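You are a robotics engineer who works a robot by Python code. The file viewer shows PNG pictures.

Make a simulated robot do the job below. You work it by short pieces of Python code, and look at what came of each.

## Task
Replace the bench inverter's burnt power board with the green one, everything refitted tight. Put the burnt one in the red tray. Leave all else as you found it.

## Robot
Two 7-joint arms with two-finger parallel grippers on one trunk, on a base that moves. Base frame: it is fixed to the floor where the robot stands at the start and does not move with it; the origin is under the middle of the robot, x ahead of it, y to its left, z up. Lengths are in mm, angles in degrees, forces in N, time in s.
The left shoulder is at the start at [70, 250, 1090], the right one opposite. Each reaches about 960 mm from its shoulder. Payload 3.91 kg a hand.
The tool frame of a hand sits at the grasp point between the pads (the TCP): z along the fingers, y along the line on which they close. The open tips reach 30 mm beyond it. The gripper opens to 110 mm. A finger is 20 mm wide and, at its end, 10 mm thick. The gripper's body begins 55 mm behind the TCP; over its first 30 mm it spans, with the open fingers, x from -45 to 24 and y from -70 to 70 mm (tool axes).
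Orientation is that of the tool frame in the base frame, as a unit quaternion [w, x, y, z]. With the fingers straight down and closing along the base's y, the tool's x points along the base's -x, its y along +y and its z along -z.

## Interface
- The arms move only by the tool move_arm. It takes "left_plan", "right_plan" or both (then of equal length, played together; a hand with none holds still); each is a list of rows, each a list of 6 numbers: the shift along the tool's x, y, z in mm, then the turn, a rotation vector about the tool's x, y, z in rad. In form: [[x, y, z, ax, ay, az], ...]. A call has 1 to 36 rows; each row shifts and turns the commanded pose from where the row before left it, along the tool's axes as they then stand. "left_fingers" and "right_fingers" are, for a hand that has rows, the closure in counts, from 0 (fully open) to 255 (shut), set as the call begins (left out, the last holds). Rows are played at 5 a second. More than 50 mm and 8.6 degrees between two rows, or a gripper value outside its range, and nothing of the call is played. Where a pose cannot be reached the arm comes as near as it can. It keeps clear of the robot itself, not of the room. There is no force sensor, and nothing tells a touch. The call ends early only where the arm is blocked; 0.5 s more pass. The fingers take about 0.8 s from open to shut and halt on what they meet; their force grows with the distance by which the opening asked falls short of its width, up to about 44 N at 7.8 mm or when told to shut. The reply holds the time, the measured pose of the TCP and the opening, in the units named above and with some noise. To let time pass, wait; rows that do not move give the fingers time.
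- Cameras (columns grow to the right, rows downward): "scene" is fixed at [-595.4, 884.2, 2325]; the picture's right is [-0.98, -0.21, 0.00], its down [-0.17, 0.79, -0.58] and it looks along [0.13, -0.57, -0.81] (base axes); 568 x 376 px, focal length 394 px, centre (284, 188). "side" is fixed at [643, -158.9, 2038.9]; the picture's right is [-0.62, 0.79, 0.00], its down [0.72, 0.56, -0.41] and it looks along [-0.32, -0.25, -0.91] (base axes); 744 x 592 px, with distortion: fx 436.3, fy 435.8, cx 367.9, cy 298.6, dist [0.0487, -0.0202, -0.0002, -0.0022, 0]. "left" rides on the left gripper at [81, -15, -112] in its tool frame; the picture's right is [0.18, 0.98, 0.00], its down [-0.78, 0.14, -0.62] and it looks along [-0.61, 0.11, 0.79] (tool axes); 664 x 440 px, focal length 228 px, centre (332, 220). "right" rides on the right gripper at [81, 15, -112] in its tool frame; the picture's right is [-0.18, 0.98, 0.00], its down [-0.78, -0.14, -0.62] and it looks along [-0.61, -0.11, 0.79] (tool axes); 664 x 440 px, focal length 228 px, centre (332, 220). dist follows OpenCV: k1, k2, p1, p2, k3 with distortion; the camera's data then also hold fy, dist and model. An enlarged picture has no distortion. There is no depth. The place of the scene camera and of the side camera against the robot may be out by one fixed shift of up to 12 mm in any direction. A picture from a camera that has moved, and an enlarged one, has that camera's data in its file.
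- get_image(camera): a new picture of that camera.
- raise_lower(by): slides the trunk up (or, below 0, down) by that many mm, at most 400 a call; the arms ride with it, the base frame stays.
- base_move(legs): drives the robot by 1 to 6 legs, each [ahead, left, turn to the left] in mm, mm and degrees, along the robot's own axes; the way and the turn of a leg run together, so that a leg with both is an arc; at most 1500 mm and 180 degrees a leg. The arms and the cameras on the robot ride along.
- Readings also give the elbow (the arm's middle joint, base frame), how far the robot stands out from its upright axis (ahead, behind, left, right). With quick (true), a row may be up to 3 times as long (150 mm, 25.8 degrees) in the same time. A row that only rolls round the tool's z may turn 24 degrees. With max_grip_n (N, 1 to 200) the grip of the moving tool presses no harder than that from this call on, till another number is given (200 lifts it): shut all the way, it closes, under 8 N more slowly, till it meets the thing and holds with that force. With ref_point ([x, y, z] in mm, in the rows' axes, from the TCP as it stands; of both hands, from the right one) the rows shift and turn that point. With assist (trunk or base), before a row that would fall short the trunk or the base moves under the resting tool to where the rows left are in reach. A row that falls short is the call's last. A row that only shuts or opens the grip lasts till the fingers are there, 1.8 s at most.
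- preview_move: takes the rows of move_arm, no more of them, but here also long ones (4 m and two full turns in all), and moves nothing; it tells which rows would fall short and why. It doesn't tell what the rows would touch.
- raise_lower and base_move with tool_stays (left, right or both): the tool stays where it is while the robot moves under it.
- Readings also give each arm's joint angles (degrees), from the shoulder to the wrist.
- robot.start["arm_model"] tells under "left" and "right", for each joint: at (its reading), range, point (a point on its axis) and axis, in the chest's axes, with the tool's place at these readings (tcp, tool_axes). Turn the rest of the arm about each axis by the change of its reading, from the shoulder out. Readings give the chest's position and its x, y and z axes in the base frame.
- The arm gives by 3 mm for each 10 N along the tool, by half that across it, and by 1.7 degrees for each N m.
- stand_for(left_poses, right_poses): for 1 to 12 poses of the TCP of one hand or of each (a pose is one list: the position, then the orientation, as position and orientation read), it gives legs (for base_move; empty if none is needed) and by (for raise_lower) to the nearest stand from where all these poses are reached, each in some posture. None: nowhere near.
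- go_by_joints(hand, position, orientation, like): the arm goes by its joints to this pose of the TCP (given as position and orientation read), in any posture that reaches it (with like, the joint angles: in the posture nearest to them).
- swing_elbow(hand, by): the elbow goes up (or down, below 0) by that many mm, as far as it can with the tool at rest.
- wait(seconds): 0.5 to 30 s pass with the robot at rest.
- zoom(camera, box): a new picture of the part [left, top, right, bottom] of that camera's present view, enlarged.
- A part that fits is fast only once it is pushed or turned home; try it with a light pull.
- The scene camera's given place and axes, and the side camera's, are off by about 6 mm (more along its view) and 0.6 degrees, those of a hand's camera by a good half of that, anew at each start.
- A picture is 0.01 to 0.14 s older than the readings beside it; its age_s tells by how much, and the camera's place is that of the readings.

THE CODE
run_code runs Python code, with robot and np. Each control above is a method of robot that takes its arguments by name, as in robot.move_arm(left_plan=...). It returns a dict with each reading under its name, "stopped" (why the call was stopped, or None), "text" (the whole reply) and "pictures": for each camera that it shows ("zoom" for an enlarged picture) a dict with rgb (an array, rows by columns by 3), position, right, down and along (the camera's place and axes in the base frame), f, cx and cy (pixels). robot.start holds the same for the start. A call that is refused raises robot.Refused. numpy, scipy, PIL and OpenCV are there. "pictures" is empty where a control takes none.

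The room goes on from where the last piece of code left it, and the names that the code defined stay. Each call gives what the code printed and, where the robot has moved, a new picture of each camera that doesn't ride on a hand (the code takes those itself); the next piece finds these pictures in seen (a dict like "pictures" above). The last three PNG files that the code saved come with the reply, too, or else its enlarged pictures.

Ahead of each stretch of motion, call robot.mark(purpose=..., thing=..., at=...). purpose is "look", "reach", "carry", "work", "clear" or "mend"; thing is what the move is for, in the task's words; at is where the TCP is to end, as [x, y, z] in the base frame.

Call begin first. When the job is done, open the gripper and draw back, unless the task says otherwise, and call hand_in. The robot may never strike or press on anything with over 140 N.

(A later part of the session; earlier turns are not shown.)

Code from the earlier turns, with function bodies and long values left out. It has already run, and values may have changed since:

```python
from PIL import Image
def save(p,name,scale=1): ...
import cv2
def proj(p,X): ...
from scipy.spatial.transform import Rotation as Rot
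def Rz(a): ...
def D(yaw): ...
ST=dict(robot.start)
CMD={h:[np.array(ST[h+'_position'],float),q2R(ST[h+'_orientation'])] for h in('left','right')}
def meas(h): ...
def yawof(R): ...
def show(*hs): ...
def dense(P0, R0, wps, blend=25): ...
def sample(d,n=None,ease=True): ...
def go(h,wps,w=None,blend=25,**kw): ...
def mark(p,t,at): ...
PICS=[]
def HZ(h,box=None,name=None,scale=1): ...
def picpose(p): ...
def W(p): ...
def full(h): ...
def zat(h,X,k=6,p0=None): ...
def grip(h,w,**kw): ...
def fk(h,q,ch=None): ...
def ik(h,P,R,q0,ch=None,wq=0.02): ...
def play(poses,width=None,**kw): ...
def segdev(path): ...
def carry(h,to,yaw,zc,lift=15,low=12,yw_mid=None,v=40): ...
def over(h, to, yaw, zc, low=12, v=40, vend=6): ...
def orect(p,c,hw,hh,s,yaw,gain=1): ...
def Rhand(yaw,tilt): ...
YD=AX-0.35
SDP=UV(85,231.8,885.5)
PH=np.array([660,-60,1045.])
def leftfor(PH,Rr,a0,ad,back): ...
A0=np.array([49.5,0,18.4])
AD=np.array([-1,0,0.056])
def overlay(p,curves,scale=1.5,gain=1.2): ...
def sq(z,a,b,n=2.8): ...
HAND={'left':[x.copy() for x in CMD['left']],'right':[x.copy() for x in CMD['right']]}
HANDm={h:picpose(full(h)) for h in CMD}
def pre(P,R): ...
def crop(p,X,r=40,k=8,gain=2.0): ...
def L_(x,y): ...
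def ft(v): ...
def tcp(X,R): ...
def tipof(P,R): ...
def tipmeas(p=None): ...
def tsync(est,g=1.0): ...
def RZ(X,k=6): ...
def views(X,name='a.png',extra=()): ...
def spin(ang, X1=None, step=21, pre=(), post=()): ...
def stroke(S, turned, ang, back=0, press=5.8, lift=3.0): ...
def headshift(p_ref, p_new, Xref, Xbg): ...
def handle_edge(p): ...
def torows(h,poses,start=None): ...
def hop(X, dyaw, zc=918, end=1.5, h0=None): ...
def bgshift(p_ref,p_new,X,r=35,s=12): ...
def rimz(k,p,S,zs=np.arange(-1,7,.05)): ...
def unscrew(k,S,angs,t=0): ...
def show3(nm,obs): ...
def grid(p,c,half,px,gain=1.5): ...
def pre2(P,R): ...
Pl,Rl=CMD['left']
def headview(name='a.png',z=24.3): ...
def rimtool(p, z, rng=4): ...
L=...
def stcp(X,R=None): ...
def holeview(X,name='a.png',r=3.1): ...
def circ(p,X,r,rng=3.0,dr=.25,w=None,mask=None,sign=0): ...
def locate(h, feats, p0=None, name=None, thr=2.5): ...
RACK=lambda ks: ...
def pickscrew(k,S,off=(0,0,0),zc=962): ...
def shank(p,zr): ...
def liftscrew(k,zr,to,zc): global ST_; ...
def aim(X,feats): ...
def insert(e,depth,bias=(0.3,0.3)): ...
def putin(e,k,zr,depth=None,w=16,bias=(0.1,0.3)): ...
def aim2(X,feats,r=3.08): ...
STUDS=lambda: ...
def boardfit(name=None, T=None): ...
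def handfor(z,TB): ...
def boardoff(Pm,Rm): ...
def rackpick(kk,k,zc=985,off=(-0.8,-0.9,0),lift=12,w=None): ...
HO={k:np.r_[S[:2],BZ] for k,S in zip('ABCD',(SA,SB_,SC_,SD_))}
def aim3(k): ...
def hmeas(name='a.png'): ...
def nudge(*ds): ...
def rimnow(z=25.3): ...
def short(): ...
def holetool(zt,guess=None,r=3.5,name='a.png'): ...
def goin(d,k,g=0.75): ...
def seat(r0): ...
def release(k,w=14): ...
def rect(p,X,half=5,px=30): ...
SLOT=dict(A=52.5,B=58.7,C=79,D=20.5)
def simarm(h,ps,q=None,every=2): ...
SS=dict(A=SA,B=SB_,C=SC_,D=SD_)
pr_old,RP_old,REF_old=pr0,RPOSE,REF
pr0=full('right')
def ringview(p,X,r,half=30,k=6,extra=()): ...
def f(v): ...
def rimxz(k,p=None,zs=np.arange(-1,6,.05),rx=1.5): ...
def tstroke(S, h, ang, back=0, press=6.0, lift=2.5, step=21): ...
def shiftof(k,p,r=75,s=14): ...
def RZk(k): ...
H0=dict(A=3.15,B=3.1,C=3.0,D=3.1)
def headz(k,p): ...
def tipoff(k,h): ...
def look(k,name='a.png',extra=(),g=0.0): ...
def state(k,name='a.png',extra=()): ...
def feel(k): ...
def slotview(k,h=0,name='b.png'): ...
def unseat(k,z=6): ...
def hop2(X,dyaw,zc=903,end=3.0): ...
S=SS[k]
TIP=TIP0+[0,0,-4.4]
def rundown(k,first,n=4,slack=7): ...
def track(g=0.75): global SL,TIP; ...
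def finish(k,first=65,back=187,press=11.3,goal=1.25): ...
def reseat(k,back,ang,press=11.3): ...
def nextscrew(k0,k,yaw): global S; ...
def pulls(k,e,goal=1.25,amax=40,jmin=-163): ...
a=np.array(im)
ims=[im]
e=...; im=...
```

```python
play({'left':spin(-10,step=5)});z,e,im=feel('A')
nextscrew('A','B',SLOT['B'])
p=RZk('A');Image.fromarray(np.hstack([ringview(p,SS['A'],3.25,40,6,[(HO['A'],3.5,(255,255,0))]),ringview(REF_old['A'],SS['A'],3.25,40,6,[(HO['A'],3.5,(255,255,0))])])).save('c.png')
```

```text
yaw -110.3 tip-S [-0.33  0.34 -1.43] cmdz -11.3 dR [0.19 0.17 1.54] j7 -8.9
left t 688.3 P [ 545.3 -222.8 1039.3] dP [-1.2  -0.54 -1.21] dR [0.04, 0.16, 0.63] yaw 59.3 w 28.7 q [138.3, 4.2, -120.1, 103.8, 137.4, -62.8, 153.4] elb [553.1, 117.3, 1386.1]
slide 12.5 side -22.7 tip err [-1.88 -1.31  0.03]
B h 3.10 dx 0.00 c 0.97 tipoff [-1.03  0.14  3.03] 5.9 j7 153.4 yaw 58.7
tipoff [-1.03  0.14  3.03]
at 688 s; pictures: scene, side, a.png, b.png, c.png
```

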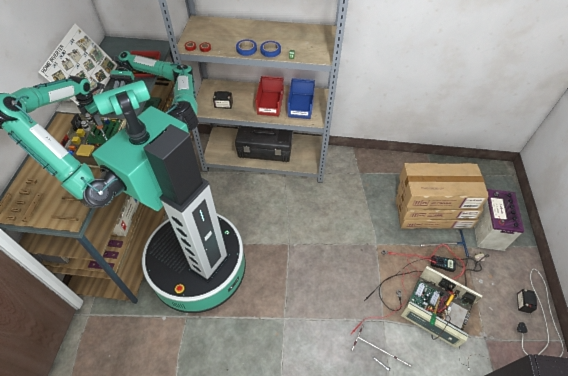

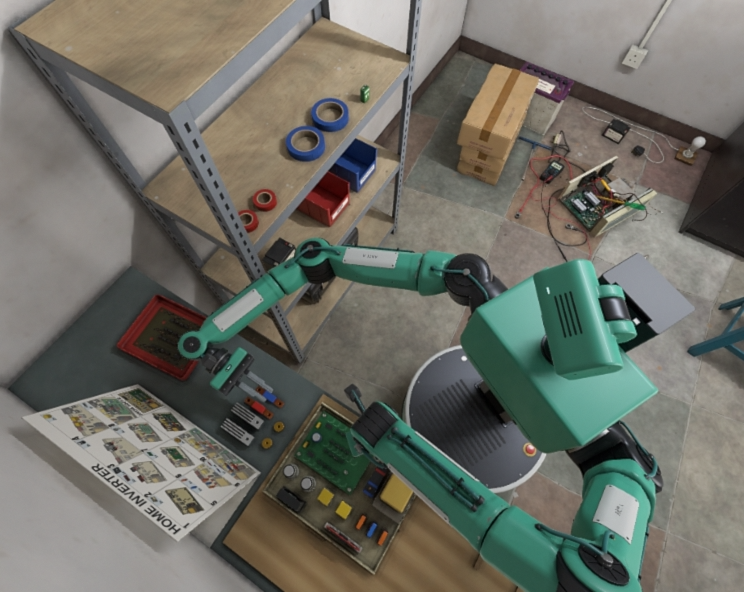

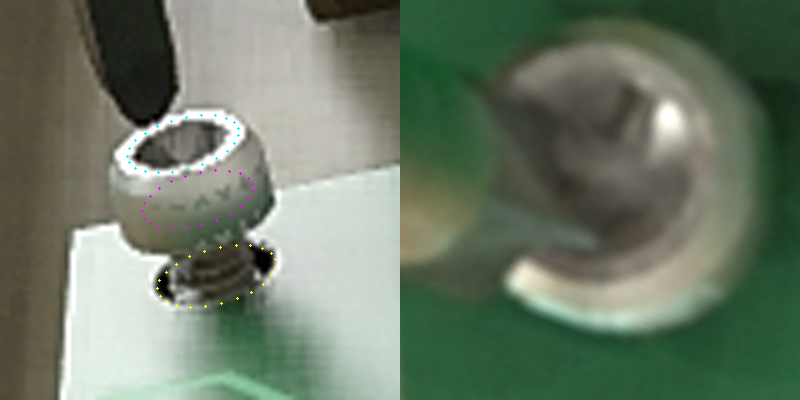

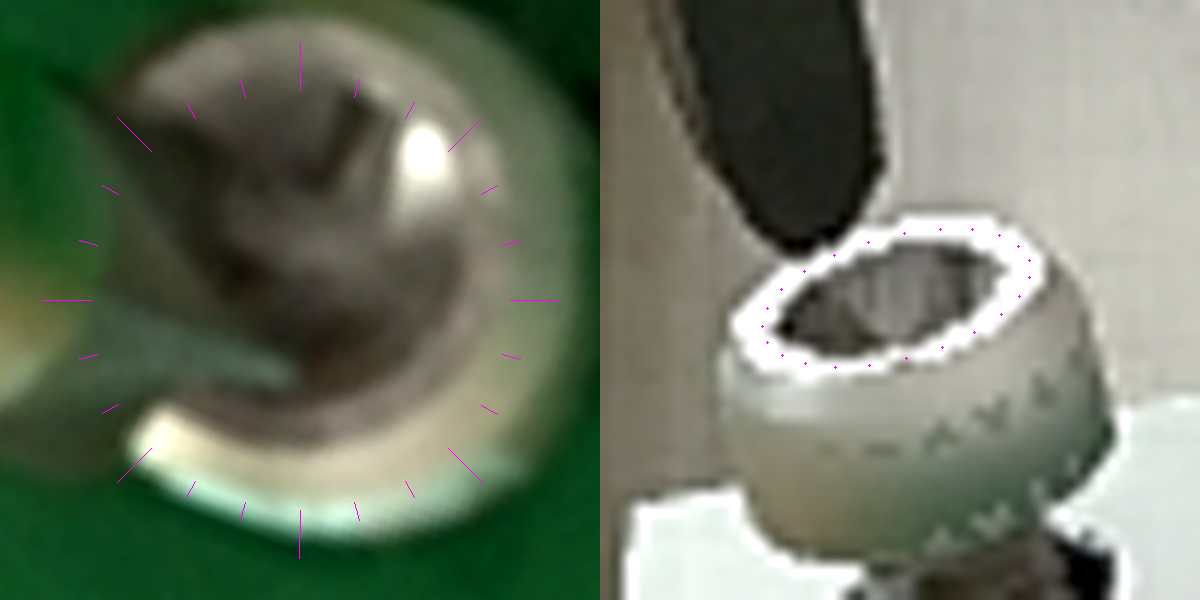

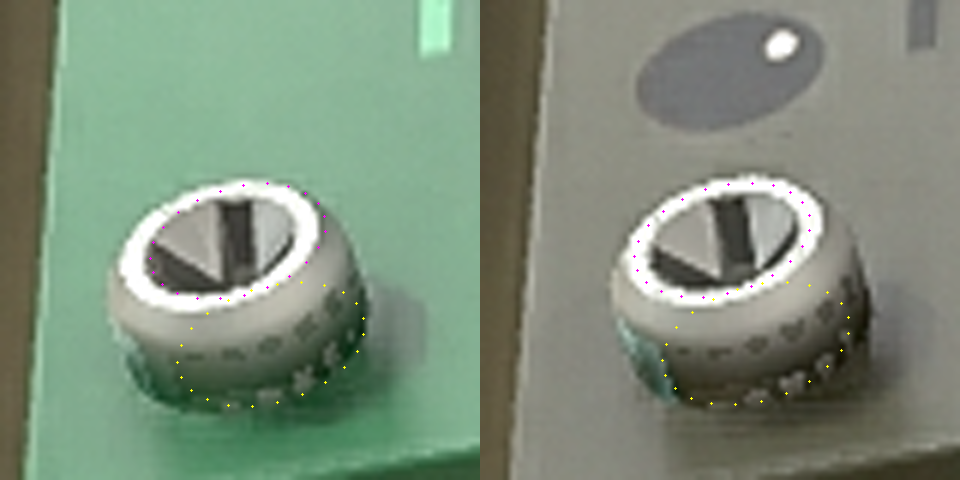

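```python
tsync(S+[-1.15,0.1,H0['B']+2.6],0.8)
tot,h=rundown('B',330);print(tot,h)
```

```text
slide 12.2 side -38.6 tip err [-1.04 -1.16  0.34]
B h 2.35 dx 0.00 c 0.96 tipoff [-0.94 -0.31  2.89] 6.2 j7 -156.0 yaw 88.7
slide 12.2 side -33.8 tip err [ 0.13 -0.06 -0.47]
B h 1.65 dx 0.00 c 0.89 tipoff [-0.57  1.24  2.2 ] 7.0 j7 -156.5 yaw 88.7
slide 12.2 side -38.9 tip err [-1.35 -0.77  0.24]
B h 1.15 dx 0.00 c 0.96 tipoff [-1.05 -0.17  2.84] 6.0 j7 -156.1 yaw 88.7
slide 12.1 side -36.8 tip err [ 0.51 -0.86 -0.24]
B h 0.50 dx 0.00 c 0.95 tipoff [-0.14 -0.16  2.44] 6.1 j7 -156.3 yaw 88.7
slide 12.0 side -34.2 tip err [ 1.76 -1.35  0.34]
B h -0.05 dx 0.00 c 0.95 tipoff [ 0.96 -0.1   3.  ] 6.2 j7 -156.6 yaw 88.7
1410 -0.05000000000000471
at 719 s; pictures: scene, side, a.png
```

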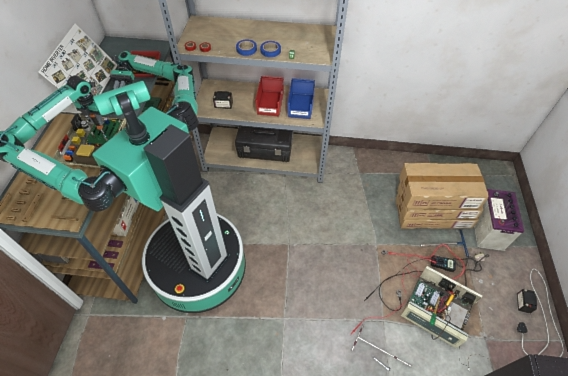

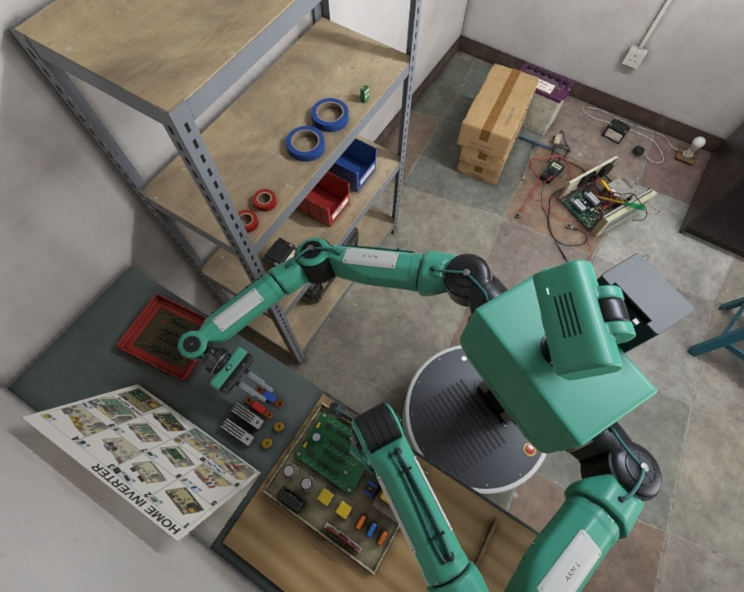

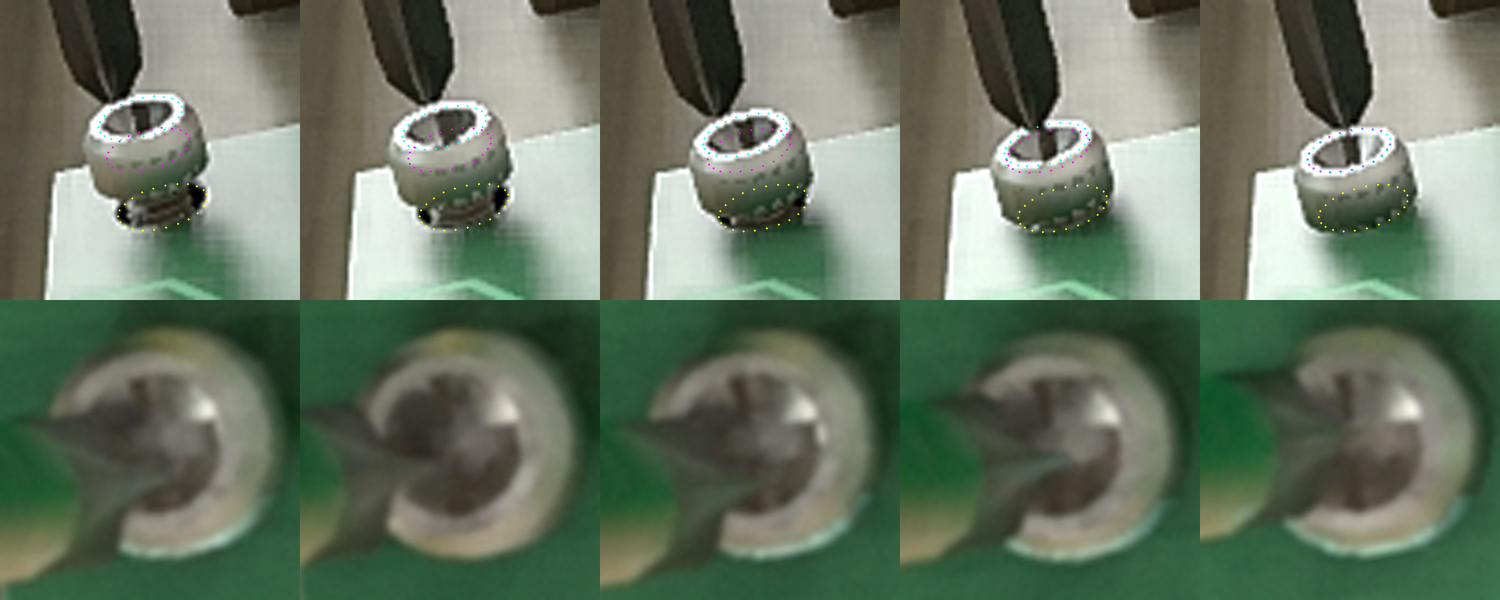

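```python
tstroke(S,0,77,back=187,press=11.3,lift=0,step=16);z,e,im=feel('B');ims=[im]
for i in range(4):
    if e>1.4 or ST['left_joint angles'][6]<-145: break
    play({'left':spin(-float(np.clip((1.55-e)/.022,12,30)),step=10)});z,e,im=feel('B');ims.append(im)
Image.fromarray(np.hstack(ims)).save('a.png');track(0)
```

```text
yaw -161.3 tip-S [ 0.35 -1.81 -0.22] cmdz -11.3 dR [ 0.19 -0.39  1.31] j7 -49.1
yaw -173.3 tip-S [ 0.09  0.06 -1.45] cmdz -11.3 dR [ 0.17 -0.5   1.44] j7 -60.2
slide 11.5 side -21.7 tip err [0.26 0.21 8.92]
at 724 s; pictures: scene, side, a.png
```

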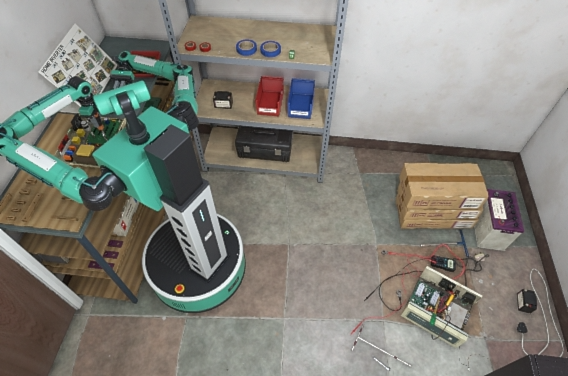

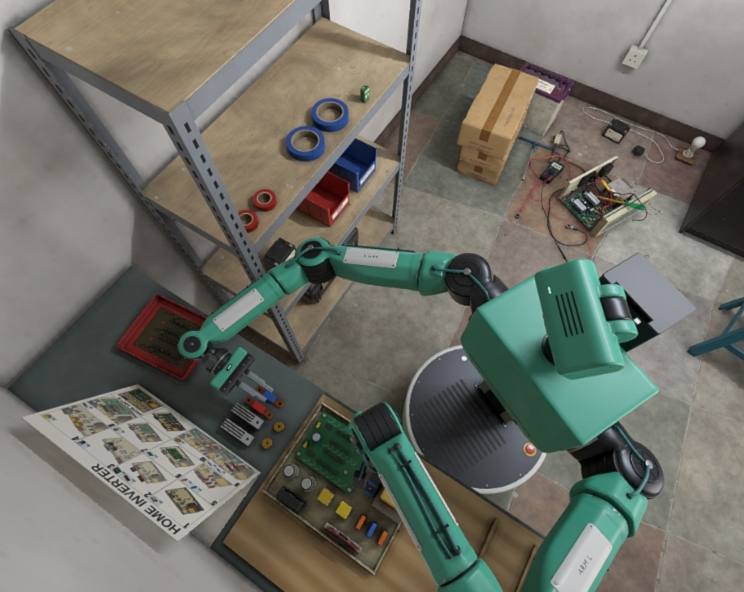

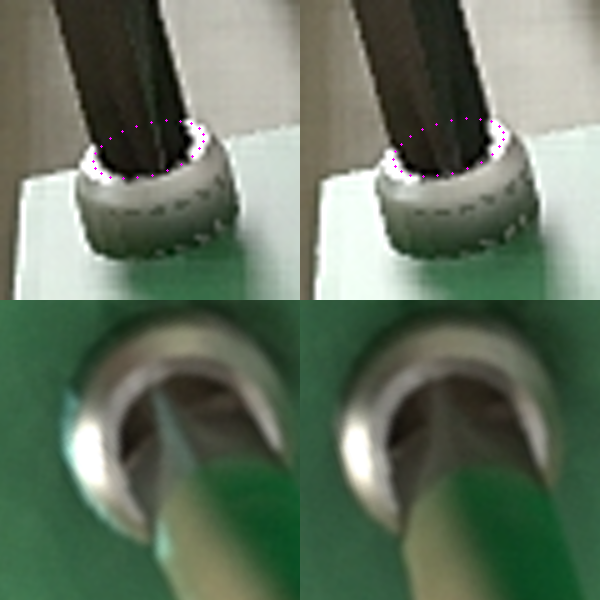

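```python
play({'left':spin(-18,step=9)});z,e,im=feel('B')
print('HAND',HAND); print('HANDm',HANDm); print('PH',PH,'A0',A0,'AD',AD,'SDP',SDP,YD)
last=None
for p in PICS:
    if 'cmd' in p and 135<p['t']<170 and (p['t'],p['cam'])!=last:
        last=(p['t'],p['cam']);R=p['cmd'][1];print(p['t'],p['cam'],p['cmd'][0],'yaw %.0f'%yawof(R),'z',R[:,2],'x',R[:,0],p['w'])
```

```text
yaw 168.7 tip-S [ 0.26 -0.59 -1.34] cmdz -11.3 dR [ 0.42 -0.52  1.97] j7 -77.4
HAND {'left': [array([ 623.96,  -24.53, 1061.85]), array([[ 0.71,  0.48,  0.52],
       [ 0.71, -0.48, -0.52],
       [-0.  ,  0.73, -0.68]])], 'right': [array([ 660.,  -60., 1045.]), array([[-0.54,  0.71, -0.45],
       [ 0.54,  0.71,  0.45],
       [ 0.64,  0.  , -0.77]])]}
HANDm {'left': (array([ 625.46,  -26.1 , 1062.42]), array([[ 0.71,  0.49,  0.51],
       [ 0.7 , -0.49, -0.52],
       [-0.  ,  0.73, -0.69]])), 'right': (array([ 659.26,  -61.63, 1043.74]), array([[-0.55,  0.7 , -0.46],
       [ 0.53,  0.71,  0.45],
       [ 0.64,  0.01, -0.76]]))}
PH [ 660.  -60. 1045.] A0 [49.5  0.  18.4] AD [-1.    0.    0.06] SDP [637.68  -8.25 885.5 ] 5.773950325728988
135.3 right [ 636.66 -269.65  956.5 ] yaw -84 z [-0.  0. -1.] x [-0.11  0.99  0.  ] 23.1
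138.1 right [ 732.59 -517.84  883.5 ] yaw -84 z [ 0.  0. -1.] x [-0.11  0.99  0.  ] 23.1
142.6 right [ 581.18 -275.14  910.2 ] yaw -84 z [ 0.  0. -1.] x [-0.11  0.99  0.  ] 35.2
143.2 right [ 581.18 -275.14  910.2 ] yaw -84 z [ 0.  0. -1.] x [-0.11  0.99  0.  ] 23.0
147.2 right [ 687.38 -527.72  884.  ] yaw -84 z [ 0.  0. -1.] x [-0.11  0.99  0.  ] 23.0
152.8 right [637.63  -7.76 920.5 ] yaw 6 z [ 0.  0. -1.] x [-0.99 -0.1  -0.  ] 33.2
154.9 right [637.68  -8.25 885.5 ] yaw 6 z [ 0.  0. -1.] x [-0.99 -0.1  -0.  ] 26.5
154.9 left [ 589.6  199.5 1058.8] yaw -0 z [ 0.  0. -1.] x [-1.  0.  0.] 110.1
160.0 right [ 660.  -60. 1045.] yaw -45 z [-0.45  0.45 -0.77] x [-0.54  0.54  0.64] 26.5
160.0 left [ 581.01   18.99 1120.91] yaw -135 z [ 0.52 -0.52 -0.68] x [ 0.71  0.71 -0.  ] 49.8
161.8 left [ 623.96  -24.53 1061.85] yaw -135 z [ 0.52 -0.52 -0.68] x [ 0.71  0.71 -0.  ] 49.8
161.8 right [ 660.  -60. 1045.] yaw -45 z [-0.45  0.45 -0.77] x [-0.54  0.54  0.64] 26.5
162.4 left [ 623.96  -24.53 1061.85] yaw -135 z [ 0.52 -0.52 -0.68] x [ 0.71  0.71 -0.  ] 28.8
162.4 right [ 660.  -60. 1045.] yaw -45 z [-0.45  0.45 -0.77] x [-0.54  0.54  0.64] 26.5
164.6 left [ 623.96  -24.53 1061.85] yaw -135 z [ 0.52 -0.52 -0.68] x [ 0.71  0.71 -0.  ] 28.8
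164.6 right [ 694.09 -104.09 1102.45] yaw -45 z [-0.45  0.45 -0.77] x [-0.54  0.54  0.64] 46.8
166.2 left [ 623.96  -24.53 1061.85] yaw -135 z [ 0.52 -0.52 -0.68] x [ 0.71  0.71 -0.  ] 28.8
166.2 right [ 694.09 -104.09 1102.45] yaw -45 z [-0.45  0.45 -0.77] x [-0.54  0.54  0.64] 46.8
at 725 s; pictures: scene, side, 1415_zoom.png, 1416_zoom.png
```

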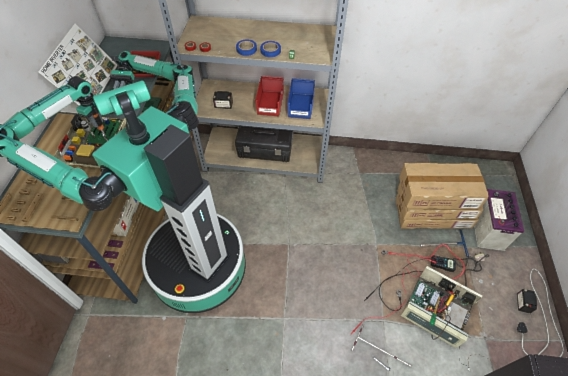

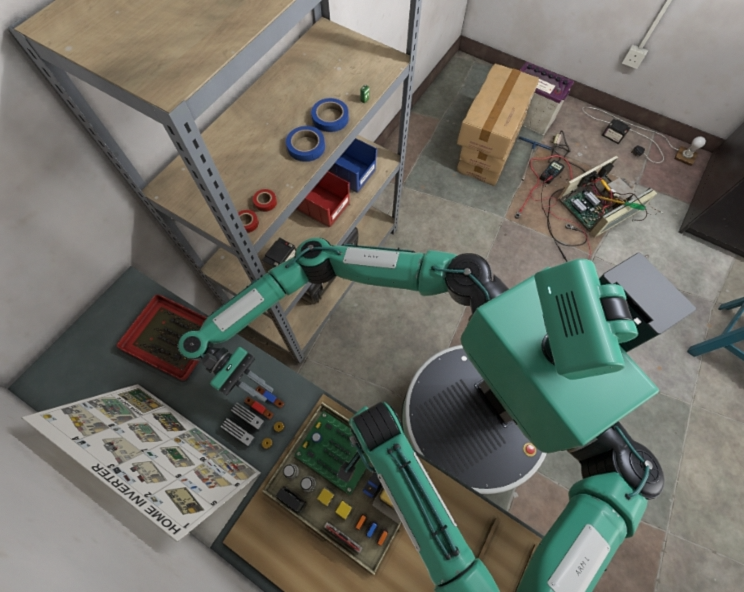

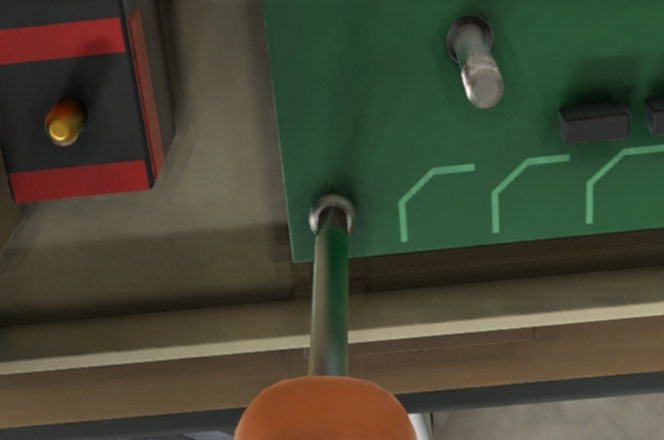

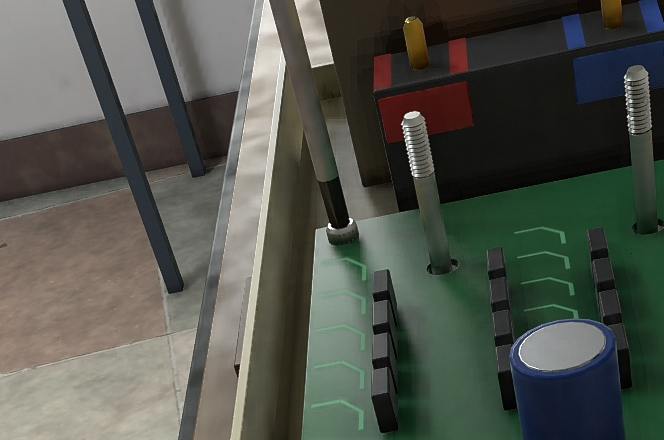

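```python
def pic(t,cam,fullonly=True):
    return [p for p in PICS if abs(p['t']-t)<.06 and p['cam']==cam and (p['f']<300 or not fullonly)]
L=[pic(152.8,'right')[0],pic(161.8,'right')[0],pic(162.4,'left')[0],full('left')]
g=lambda p:np.clip(p['rgb']*1.2,0,255).astype(np.uint8)
Image.fromarray(np.vstack([np.hstack([g(L[0]),g(L[1])]),np.hstack([g(L[2]),g(L[3])])])).save('a.png')
Pl,Rl=meas('left');p=zat('right',Pl+[0,0,10],4,pr0);save(p,'b.png',1.3)
print(proj(W(pr0),Pl))
```

```text
Traceback (most recent call last):
  File "code179", line 3, in <module>
    L=[pic(152.8,'right')[0],pic(161.8,'right')[0],pic(162.4,'left')[0],full('left')]
                             ~~~~~~~~~~~~~~~~~~^^^
IndexError: list index out of range
at 725 s; pictures: none, as the robot has not moved
```

```python
for p in PICS:
    if 150<p['t']<171.5: print(p['t'],p['cam'],round(p['f']),end='; ')
pic=lambda t,cam:[p for p in PICS if abs(p['t']-t)<.06 and p['cam']==cam]
L=[pic(152.8,'right')[0],pic(161.8,'right')[-1],pic(164.6,'left')[0],full('left')]
g=lambda p:cv2.resize(np.clip(p['rgb']*1.2,0,255).astype(np.uint8),(664,440))
Image.fromarray(np.vstack([np.hstack([g(L[0]),g(L[1])]),np.hstack([g(L[2]),g(L[3])])])).save('a.png')
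Pl,Rl=meas('left');print(proj(W(pr0),Pl))
```

```text
152.8 right 228; 152.8 right 478; 152.8 right 755; 152.8 right 1357; 152.8 right 1357; 152.8 right 1357; 152.8 right 1357; 152.8 right 1357; 152.8 right 1357; 152.8 right 228; 154.9 right 402; 154.9 left 228; 160.0 right 402; 160.0 left 502; 160.0 side 1735; 160.0 left 1004; 161.8 left 670; 161.8 right 402; 162.4 left 228; 162.4 right 228; 164.6 left 1357; 164.6 left 228; 164.6 right 228; 166.2 left 228; 166.2 right 228; 166.2 right 228; 171.1 right 228; 171.1 left 228; 171.1 right 1357; 171.1 left 1357; 171.1 right 1357; 171.1 right 1357; 171.1 right 1357; 171.1 right 1357; 171.1 right 1357; 171.1 right 1357; 171.1 right 1357; 171.1 right 1357; 171.1 left 1357; 171.1 left 1357; 171.1 left 1357; 171.1 left 1357; 171.1 left 1357; 171.1 left 1357; 171.1 left 1357; 171.1 right 913; 171.1 left 228; [270.24 -41.87]
at 725 s; pictures: a.png
```

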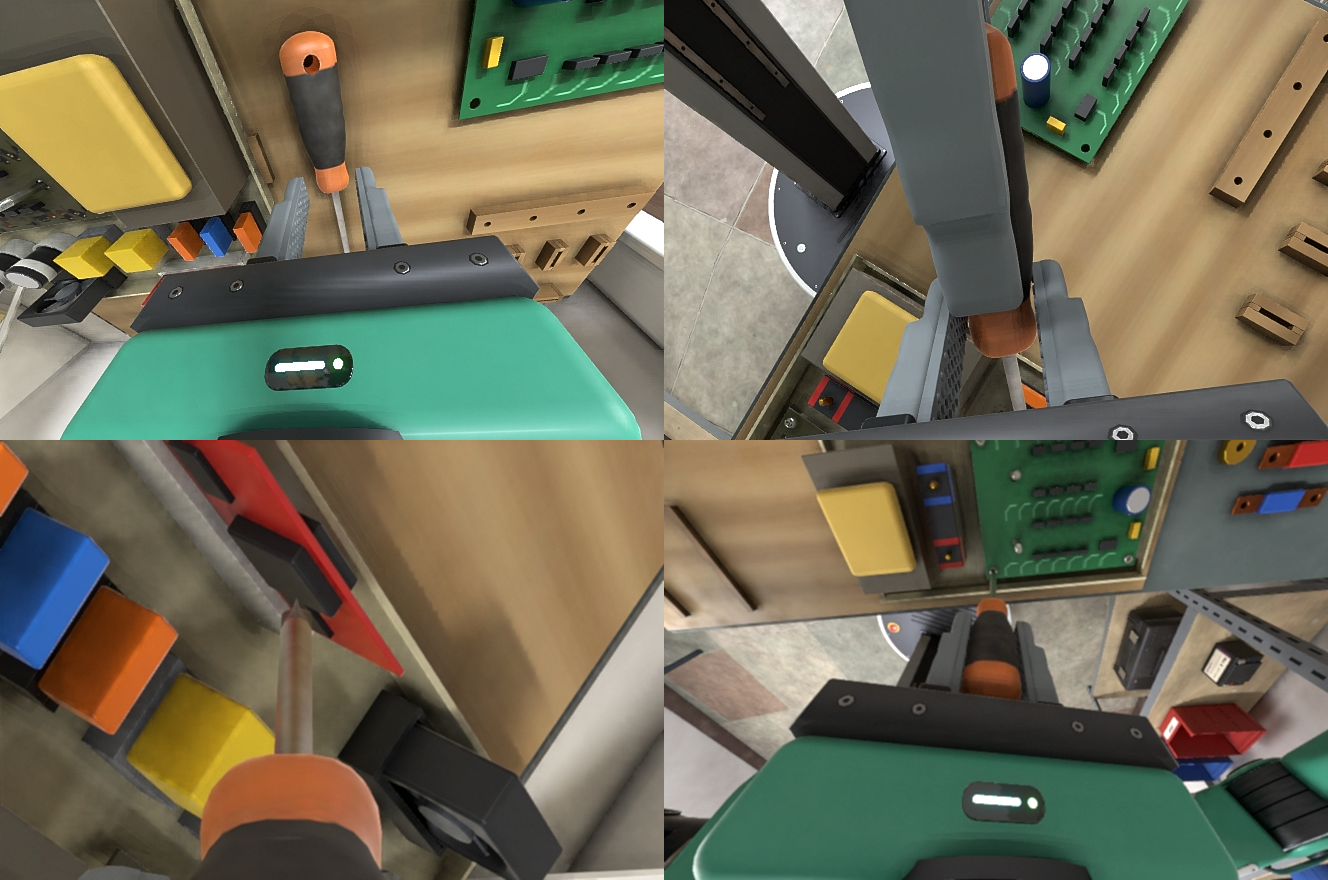

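```python
PH2=np.array([645,-150,1060.]);Rr2=Rhand(-65,40)
Pl2,Rl2=leftfor(PH2,Rr2,A0,AD,-11.7)
print(Pl2,yawof(Rl2),Rl2[:,2],'tip',Pl2+Rl2@TIP)
P,R=CMD['left'];R3=R@Rz(-3);X=SS['B']
un=[(tcp(X+[0,0,z],R3),R3) for z in(-6,0,7)]
def slerp(Ra,Rb,t): return Ra@Rot.from_rotvec(Rot.from_matrix(Ra.T@Rb).as_rotvec()*t).as_matrix()
lw=[(tcp(X+[0,0,55],R3),R3,22),(tcp(X+[45,0,85],slerp(R3,Rl2,.4)),slerp(R3,Rl2,.4),30),(Pl2,Rl2,30)]
pre_r=PH2-Rr2[:,2]*70
rw=[(np.array([630,-480,1020.]),Rhand(-80,66),35),(np.array([668,-280,1115.]),Rhand(-68,46),40),(pre_r,Rr2,25)]
dl=dense(*un[-1],lw,20);dr=dense(*CMD['right'],rw,25);n=int(np.ceil(max(dl[2][-1],dr[2][-1])+1.5));print(dl[2][-1],dr[2][-1])
LP=un+sample(dl,int(np.ceil(dl[2][-1]+1.5)));RP=[tuple(CMD['right'])]*3+sample(dr,n+4);LP+=[LP[-1]]*(len(RP)-len(LP))
ql=simarm('left',LP,every=3);qr=simarm('right',RP,every=3)
print([np.round(tipof(*p)).tolist() for p in LP[:16]]);print([round(np.linalg.norm(a[0]-b[0])) for a,b in zip(LP,RP)])
print(robot.preview_move(left_plan=torows('left',LP),right_plan=torows('right',RP))['text'])
simarm('right',sample(dense(pre_r,Rr2,[(PH2,Rr2),(np.array([640,-30,1010.]),Rhand(-10,8)),(SDP,D(YD))])),q=qr,every=3);
```

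```text
[ 627.58 -112.64 1069.71] -155.0 [ 0.31 -0.66 -0.68] tip [ 677.51 -219.85  957.9 ]
9.365631134552322 11.700945299513688
0 [109.  11. -91. 103. 108. -89. -77.] e 0.0 elb [ 665.  128. 1220.] wr [ 547. -223. 1218.] post 573
3 [110.  11. -89. 102. 110. -91. -77.] e 0.0 elb [ 661.  129. 1232.] wr [ 547. -223. 1243.] post 573
6 [113.  19. -85. 106. 110. -87. -73.] e 0.0 elb [ 662.  183. 1246.] wr [ 556. -170. 1287.] post 627
9 [110.  34. -84. 120.  97. -74. -60.] e 0.0 elb [ 664.  286. 1216.] wr [ 567.  -68. 1266.] post 727
12 [104.  47. -84. 131.  76. -62. -44.] e 0.0 elb [ 651.  365. 1165.] wr [ 569.    6. 1207.] post 799
15 [103.  48. -84. 132.  74. -61. -42.] e 0.0 elb [ 648.  372. 1159.] wr [ 569.   13. 1200.] post 806
18 [103.  48. -84. 132.  74. -61. -42.] e 0.0 elb [ 648.  372. 1159.] wr [ 569.   13. 1200.] post 806
20 [103.  48. -84. 132.  74. -61. -42.] e 0.0 elb [ 648.  372. 1159.] wr [ 569.   13. 1200.] post 806
0 [  72.   47.  -72.   58.  152. -106.   83.] e 0.0 elb [ 283. -624. 1013.] wr [ 642. -713.  991.] post 119
3 [  73.   47.  -72.   60.  151. -105.   84.] e 0.0 elb [ 283. -626. 1019.] wr [ 645. -704. 1007.] post 122
6 [  80.   47.  -73.   68.  147. -102.   92.] e 0.0 elb [ 293. -627. 1053.] wr [ 660. -651. 1093.] post 138
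9 [ 86.  42. -74.  74. 143. -99.  98.] e 0.0 elb [ 324. -612. 1079.] wr [ 684. -564. 1154.] post 165
12 [ 92.  34. -75.  76. 139. -98. 103.] e 0.0 elb [ 366. -583. 1111.] wr [ 706. -471. 1210.] post 189
15 [ 96.  27. -77.  77. 137. -97. 107.] e 0.0 elb [ 403. -547. 1140.] wr [ 718. -386. 1249.] post 225
18 [ 98.  23. -78.  79. 135. -94. 110.] e 0.0 elb [ 423. -523. 1151.] wr [ 716. -323. 1257.] post 251
20 [ 99.  21. -78.  79. 134. -93. 111.] e 0.0 elb [ 430. -513. 1156.] wr [ 716. -301. 1259.] post 262
[[547.0, -222.0, 866.0], [547.0, -222.0, 872.0], [547.0, -222.0, 879.0], [547.0, -222.0, 890.0], [547.0, -222.0, 912.0], [553.0, -222.0, 929.0], [567.0, -223.0, 939.0], [583.0, -223.0, 949.0], [600.0, -224.0, 954.0], [618.0, -225.0, 954.0], [637.0, -225.0, 954.0], [656.0, -224.0, 955.0], [671.0, -221.0, 957.0], [678.0, -220.0, 958.0], [678.0, -220.0, 958.0], [678.0, -220.0, 958.0]]
[327, 328, 330, 324, 312, 305, 301, 291, 278, 262, 246, 233, 218, 199, 177, 161, 145, 128, 113, 101, 97]
every row is in reach
0 [ 97.  21. -79.  82. 133. -91. 112.] e 0.0 elb [ 431. -514. 1148.] wr [ 710. -289. 1243.] post 262
3 [ 96.  15. -81.  85. 127. -89. 106.] e 0.0 elb [ 454. -483. 1139.] wr [ 700. -215. 1208.] post 297
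6 [ 98.   7. -84.  84. 119. -93.  93.] e 0.0 elb [ 480. -431. 1154.] wr [ 695. -134. 1208.] post 354
9 [101.  -1. -87.  83. 111. -95.  80.] e 0.0 elb [ 497. -380. 1169.] wr [ 674.  -55. 1200.] post 408
12 [ 96.  -4. -93.  87.  99. -87.  70.] e 0.0 elb [ 507. -359. 1135.] wr [ 647.  -16. 1115.] post 432
14 [ 94.  -5. -96.  88.  94. -83.  67.] e 0.0 elb [ 510. -354. 1117.] wr [ 638.   -8. 1076.] post 437
at 725 s; pictures: scene, side
```

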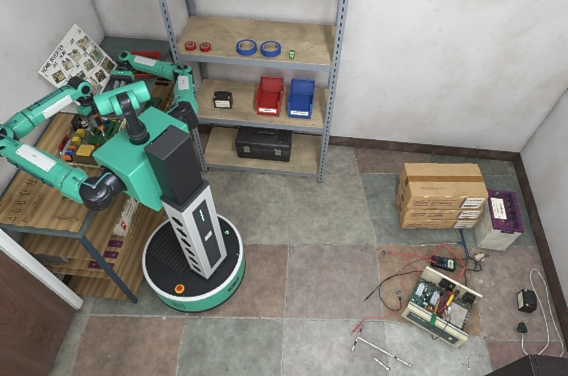

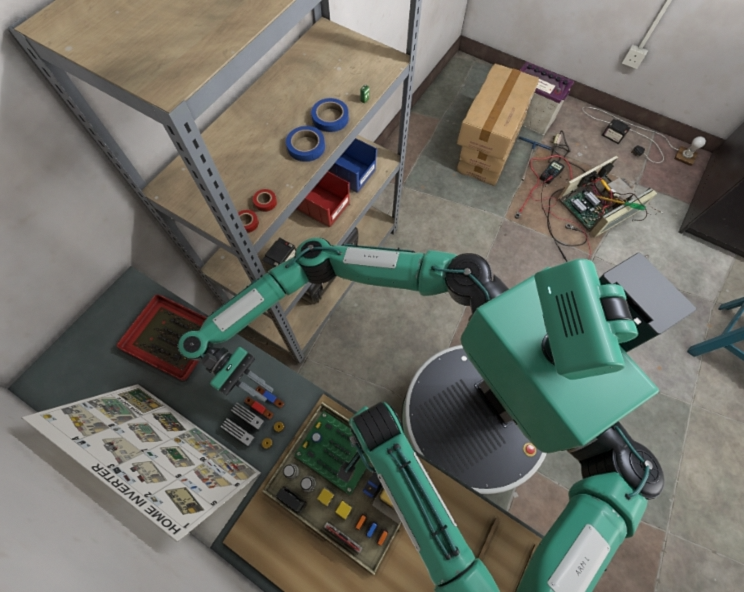

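```python
mark('carry','screwdriver',Pl2)
play({'left':LP,'right':RP},{'right':47},max_grip_n=200);show()
p=full('right');Pl,Rl=picpose(full('left'));Pr,Rr_=picpose(p)
axis=[Pl+Rl@np.array([0,-.3,z]) for z in(-42,39,163)]
print('grip point in right tool',Rr_.T@(axis[1]-Pr),Rr_.T@Rl[:,2],'want',A0+AD*49.5,AD)
pz=HZ('right',[200,40,464,215]);overlay(pz,[(axis,(255,0,255)),([axis[1]],(0,255,255))],1.5).save('a.png');save(p,'b.png',1.5)
```

```text
left t 730.0 P [ 625.1 -111.6 1069.2] dP [-2.48  1.04 -0.51] dR [0.37, 0.11, 0.68] yaw -154.3 w 28.7 q [105.4, 48.0, -86.2, 132.9, 74.0, -60.6, -40.3] elb [644.4, 373.1, 1172.5]
right t 730.0 P [ 663.2 -191.5 1112.7] dP [-0.82 -0.72 -0.92] dR [0.04, 0.15, 0.17] yaw -64.9 w 46.8 q [99.2, 21.0, -78.6, 80.1, 134.3, -92.4, 111.8] elb [426.4, -514.9, 1158.0]
grip point in right tool [ 0.52  1.12 91.83] [-1.    0.01  0.06] want [ 0.    0.   21.17] [-1.    0.    0.06]
at 730 s; pictures: scene, side, a.png, b.png
```

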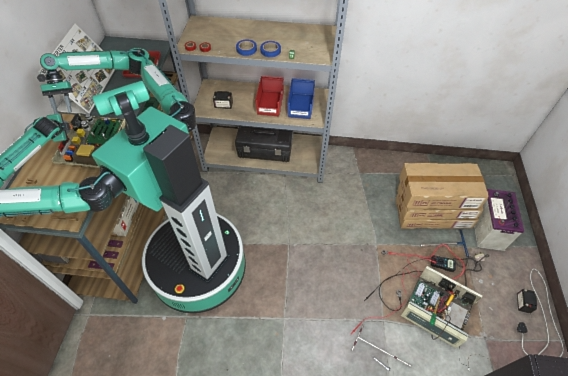

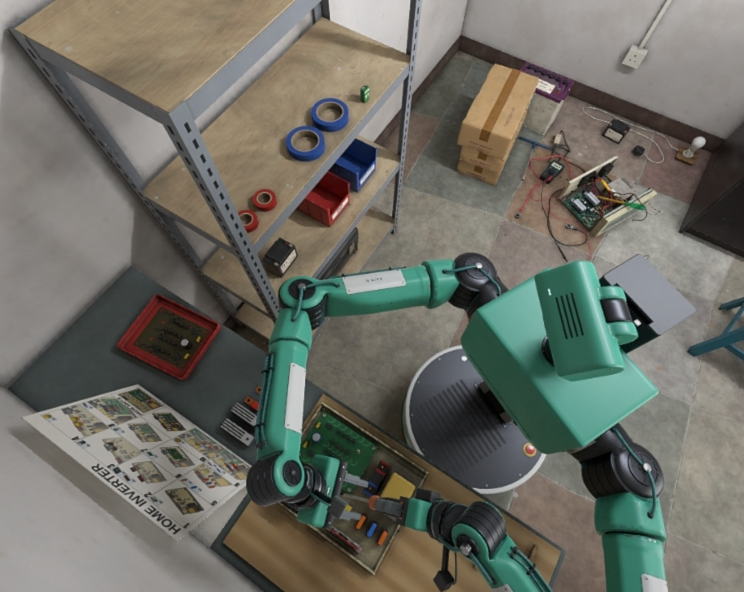

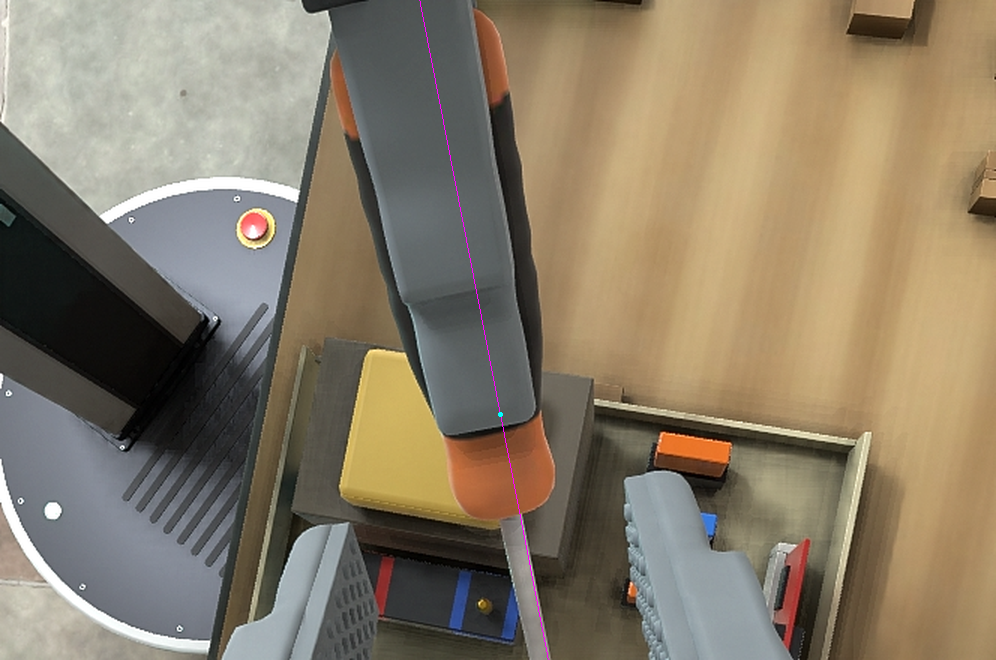

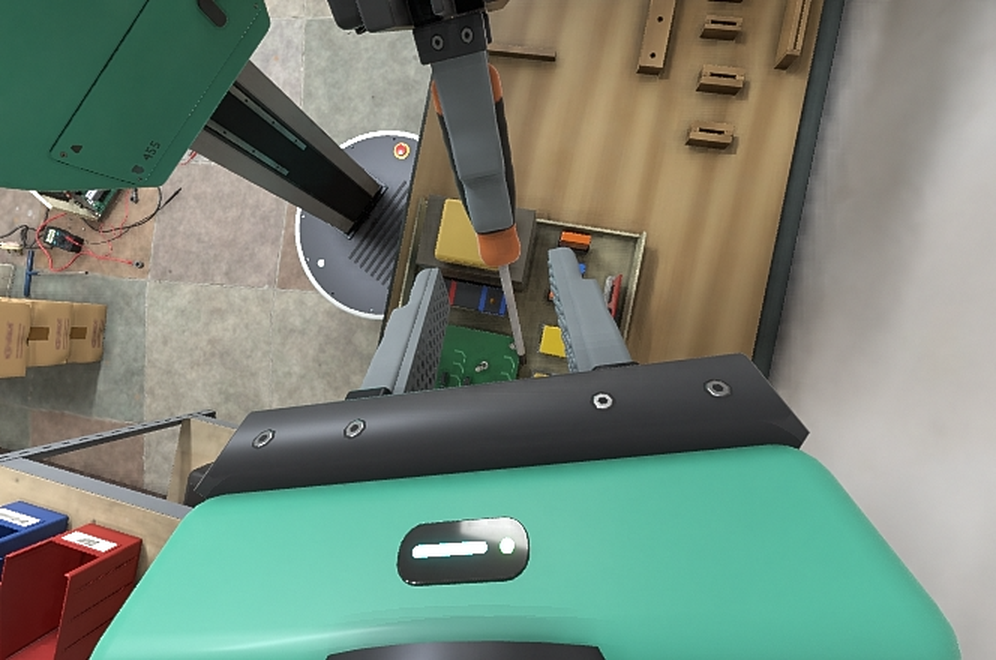

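```python
P,R=CMD['right'];tg=P+R@np.array([0.3,-1.1,70.5]);mark('reach','screwdriver',tg)
go('right',[(P+R@np.array([0.3,-1.1,52]),None,25),(tg,None,10)],blend=5);show()
p0=pic(161.8,'right')[-1];bx=[round((332-p0['cx']*228/p0['f'])),round(220-p0['cy']*228/p0['f'])];wd=664*228/p0['f']
p=HZ('right',[bx[0],bx[1],bx[0]+wd,bx[1]+wd*440/664])
Image.fromarray(np.hstack([g(p0),g(p)])).save('a.png');print(p0['f'],p['f'],p0['cx'],p['cx'],p0['cy'],p['cy'])
```

```text
left t 731.4 P [ 625.3 -111.3 1069.2] dP [-2.28  1.34 -0.51] dR [0.37, 0.11, 0.68] yaw -154.3 w 28.7 q [105.4, 48.0, -86.2, 132.9, 74.0, -60.5, -40.3] elb [644.4, 373.1, 1172.5]
right t 731.4 P [ 644.1 -150.5 1059.3] dP [ 0.33 -0.53 -0.51] dR [0.04, 0.15, 0.17] yaw -64.9 w 46.8 q [95.0, 20.6, -80.2, 87.8, 130.7, -84.9, 115.0] elb [431.4, -514.1, 1132.7]
401.7 401.7 335.5 334.6 352.0 352.0
at 731 s; pictures: scene, side, a.png
```

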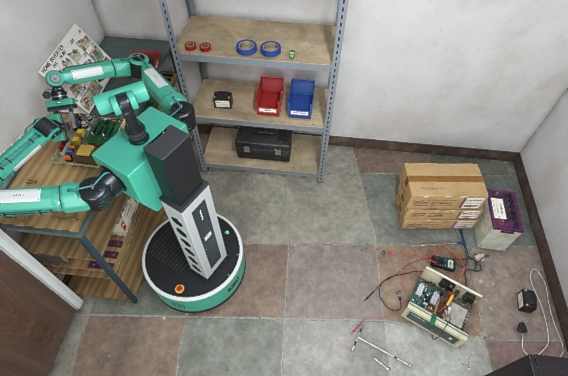

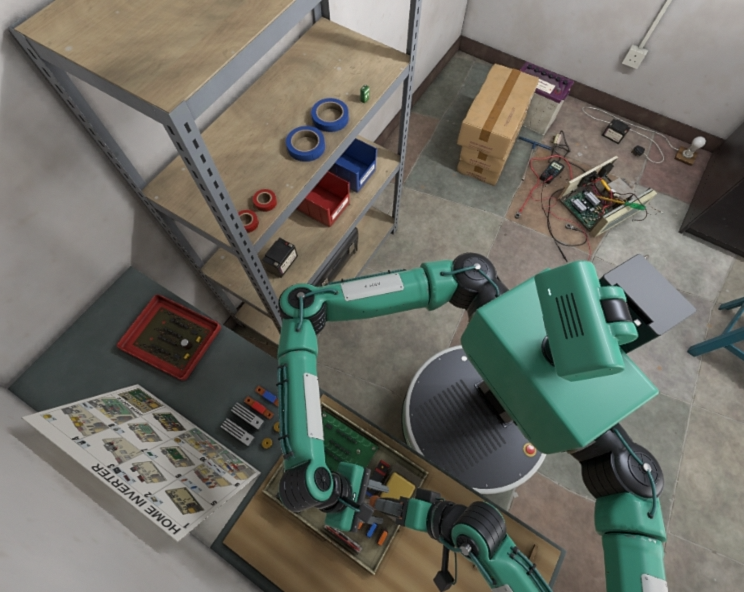

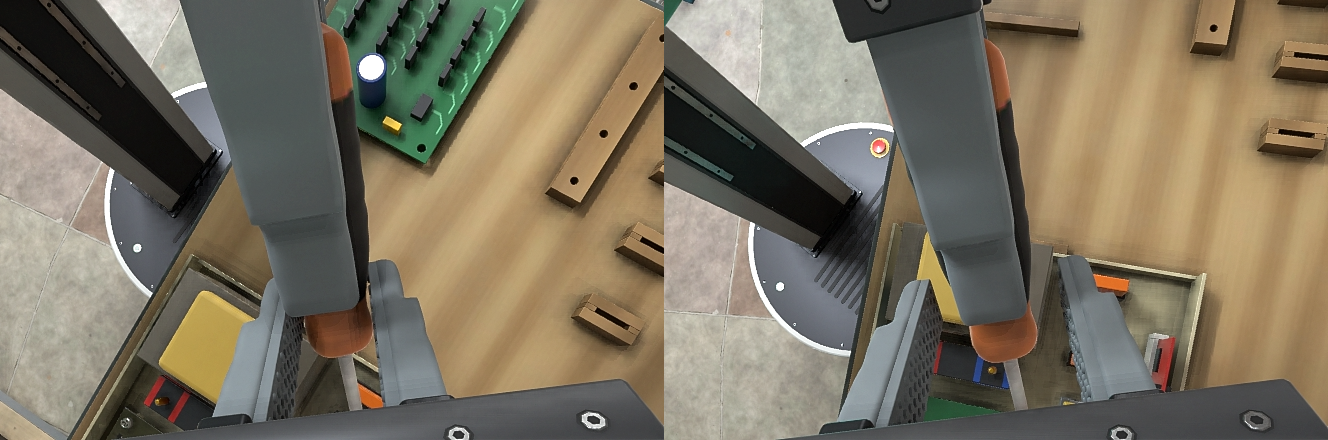

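```python
grip('right',0,max_grip_n=200);print('w',ST['right_gripper_width'])
assert 24<ST['right_gripper_width']<30
P,R=CMD['left'];LBACK=P-R[:,2]*100;mark('clear','screwdriver',LBACK)
grip('left',52)
go('left',[(P-R[:,2]*20,None,12),(LBACK,None,35)],blend=5);show()
p0=pic(160.0,'right')[0];p=HZ('right',[bx[0],bx[1],bx[0]+wd,bx[1]+wd*440/664])
Image.fromarray(np.hstack([g(pic(154.9,'right')[0]),g(p)])).save('a.png')
```

```text
w 27.4
left t 734.4 P [ 594.9  -46.4 1137.7] dP [-1.88  0.18 -0.47] dR [-0.24, 0.02, 0.78] yaw -154.2 w 52.6 q [112.7, 57.5, -78.1, 137.2, 90.2, -65.3, -45.8] elb [604.0, 433.0, 1188.9]
right t 734.4 P [ 643.8 -150.3 1059.1] dP [ 0.03 -0.33 -0.71] dR [-0.05, 0.08, 0.05] yaw -65.0 w 27.4 q [95.0, 20.6, -80.2, 87.8, 130.7, -85.0, 115.0] elb [433.1, -514.5, 1130.8]
at 734 s; pictures: scene, side, a.png
```

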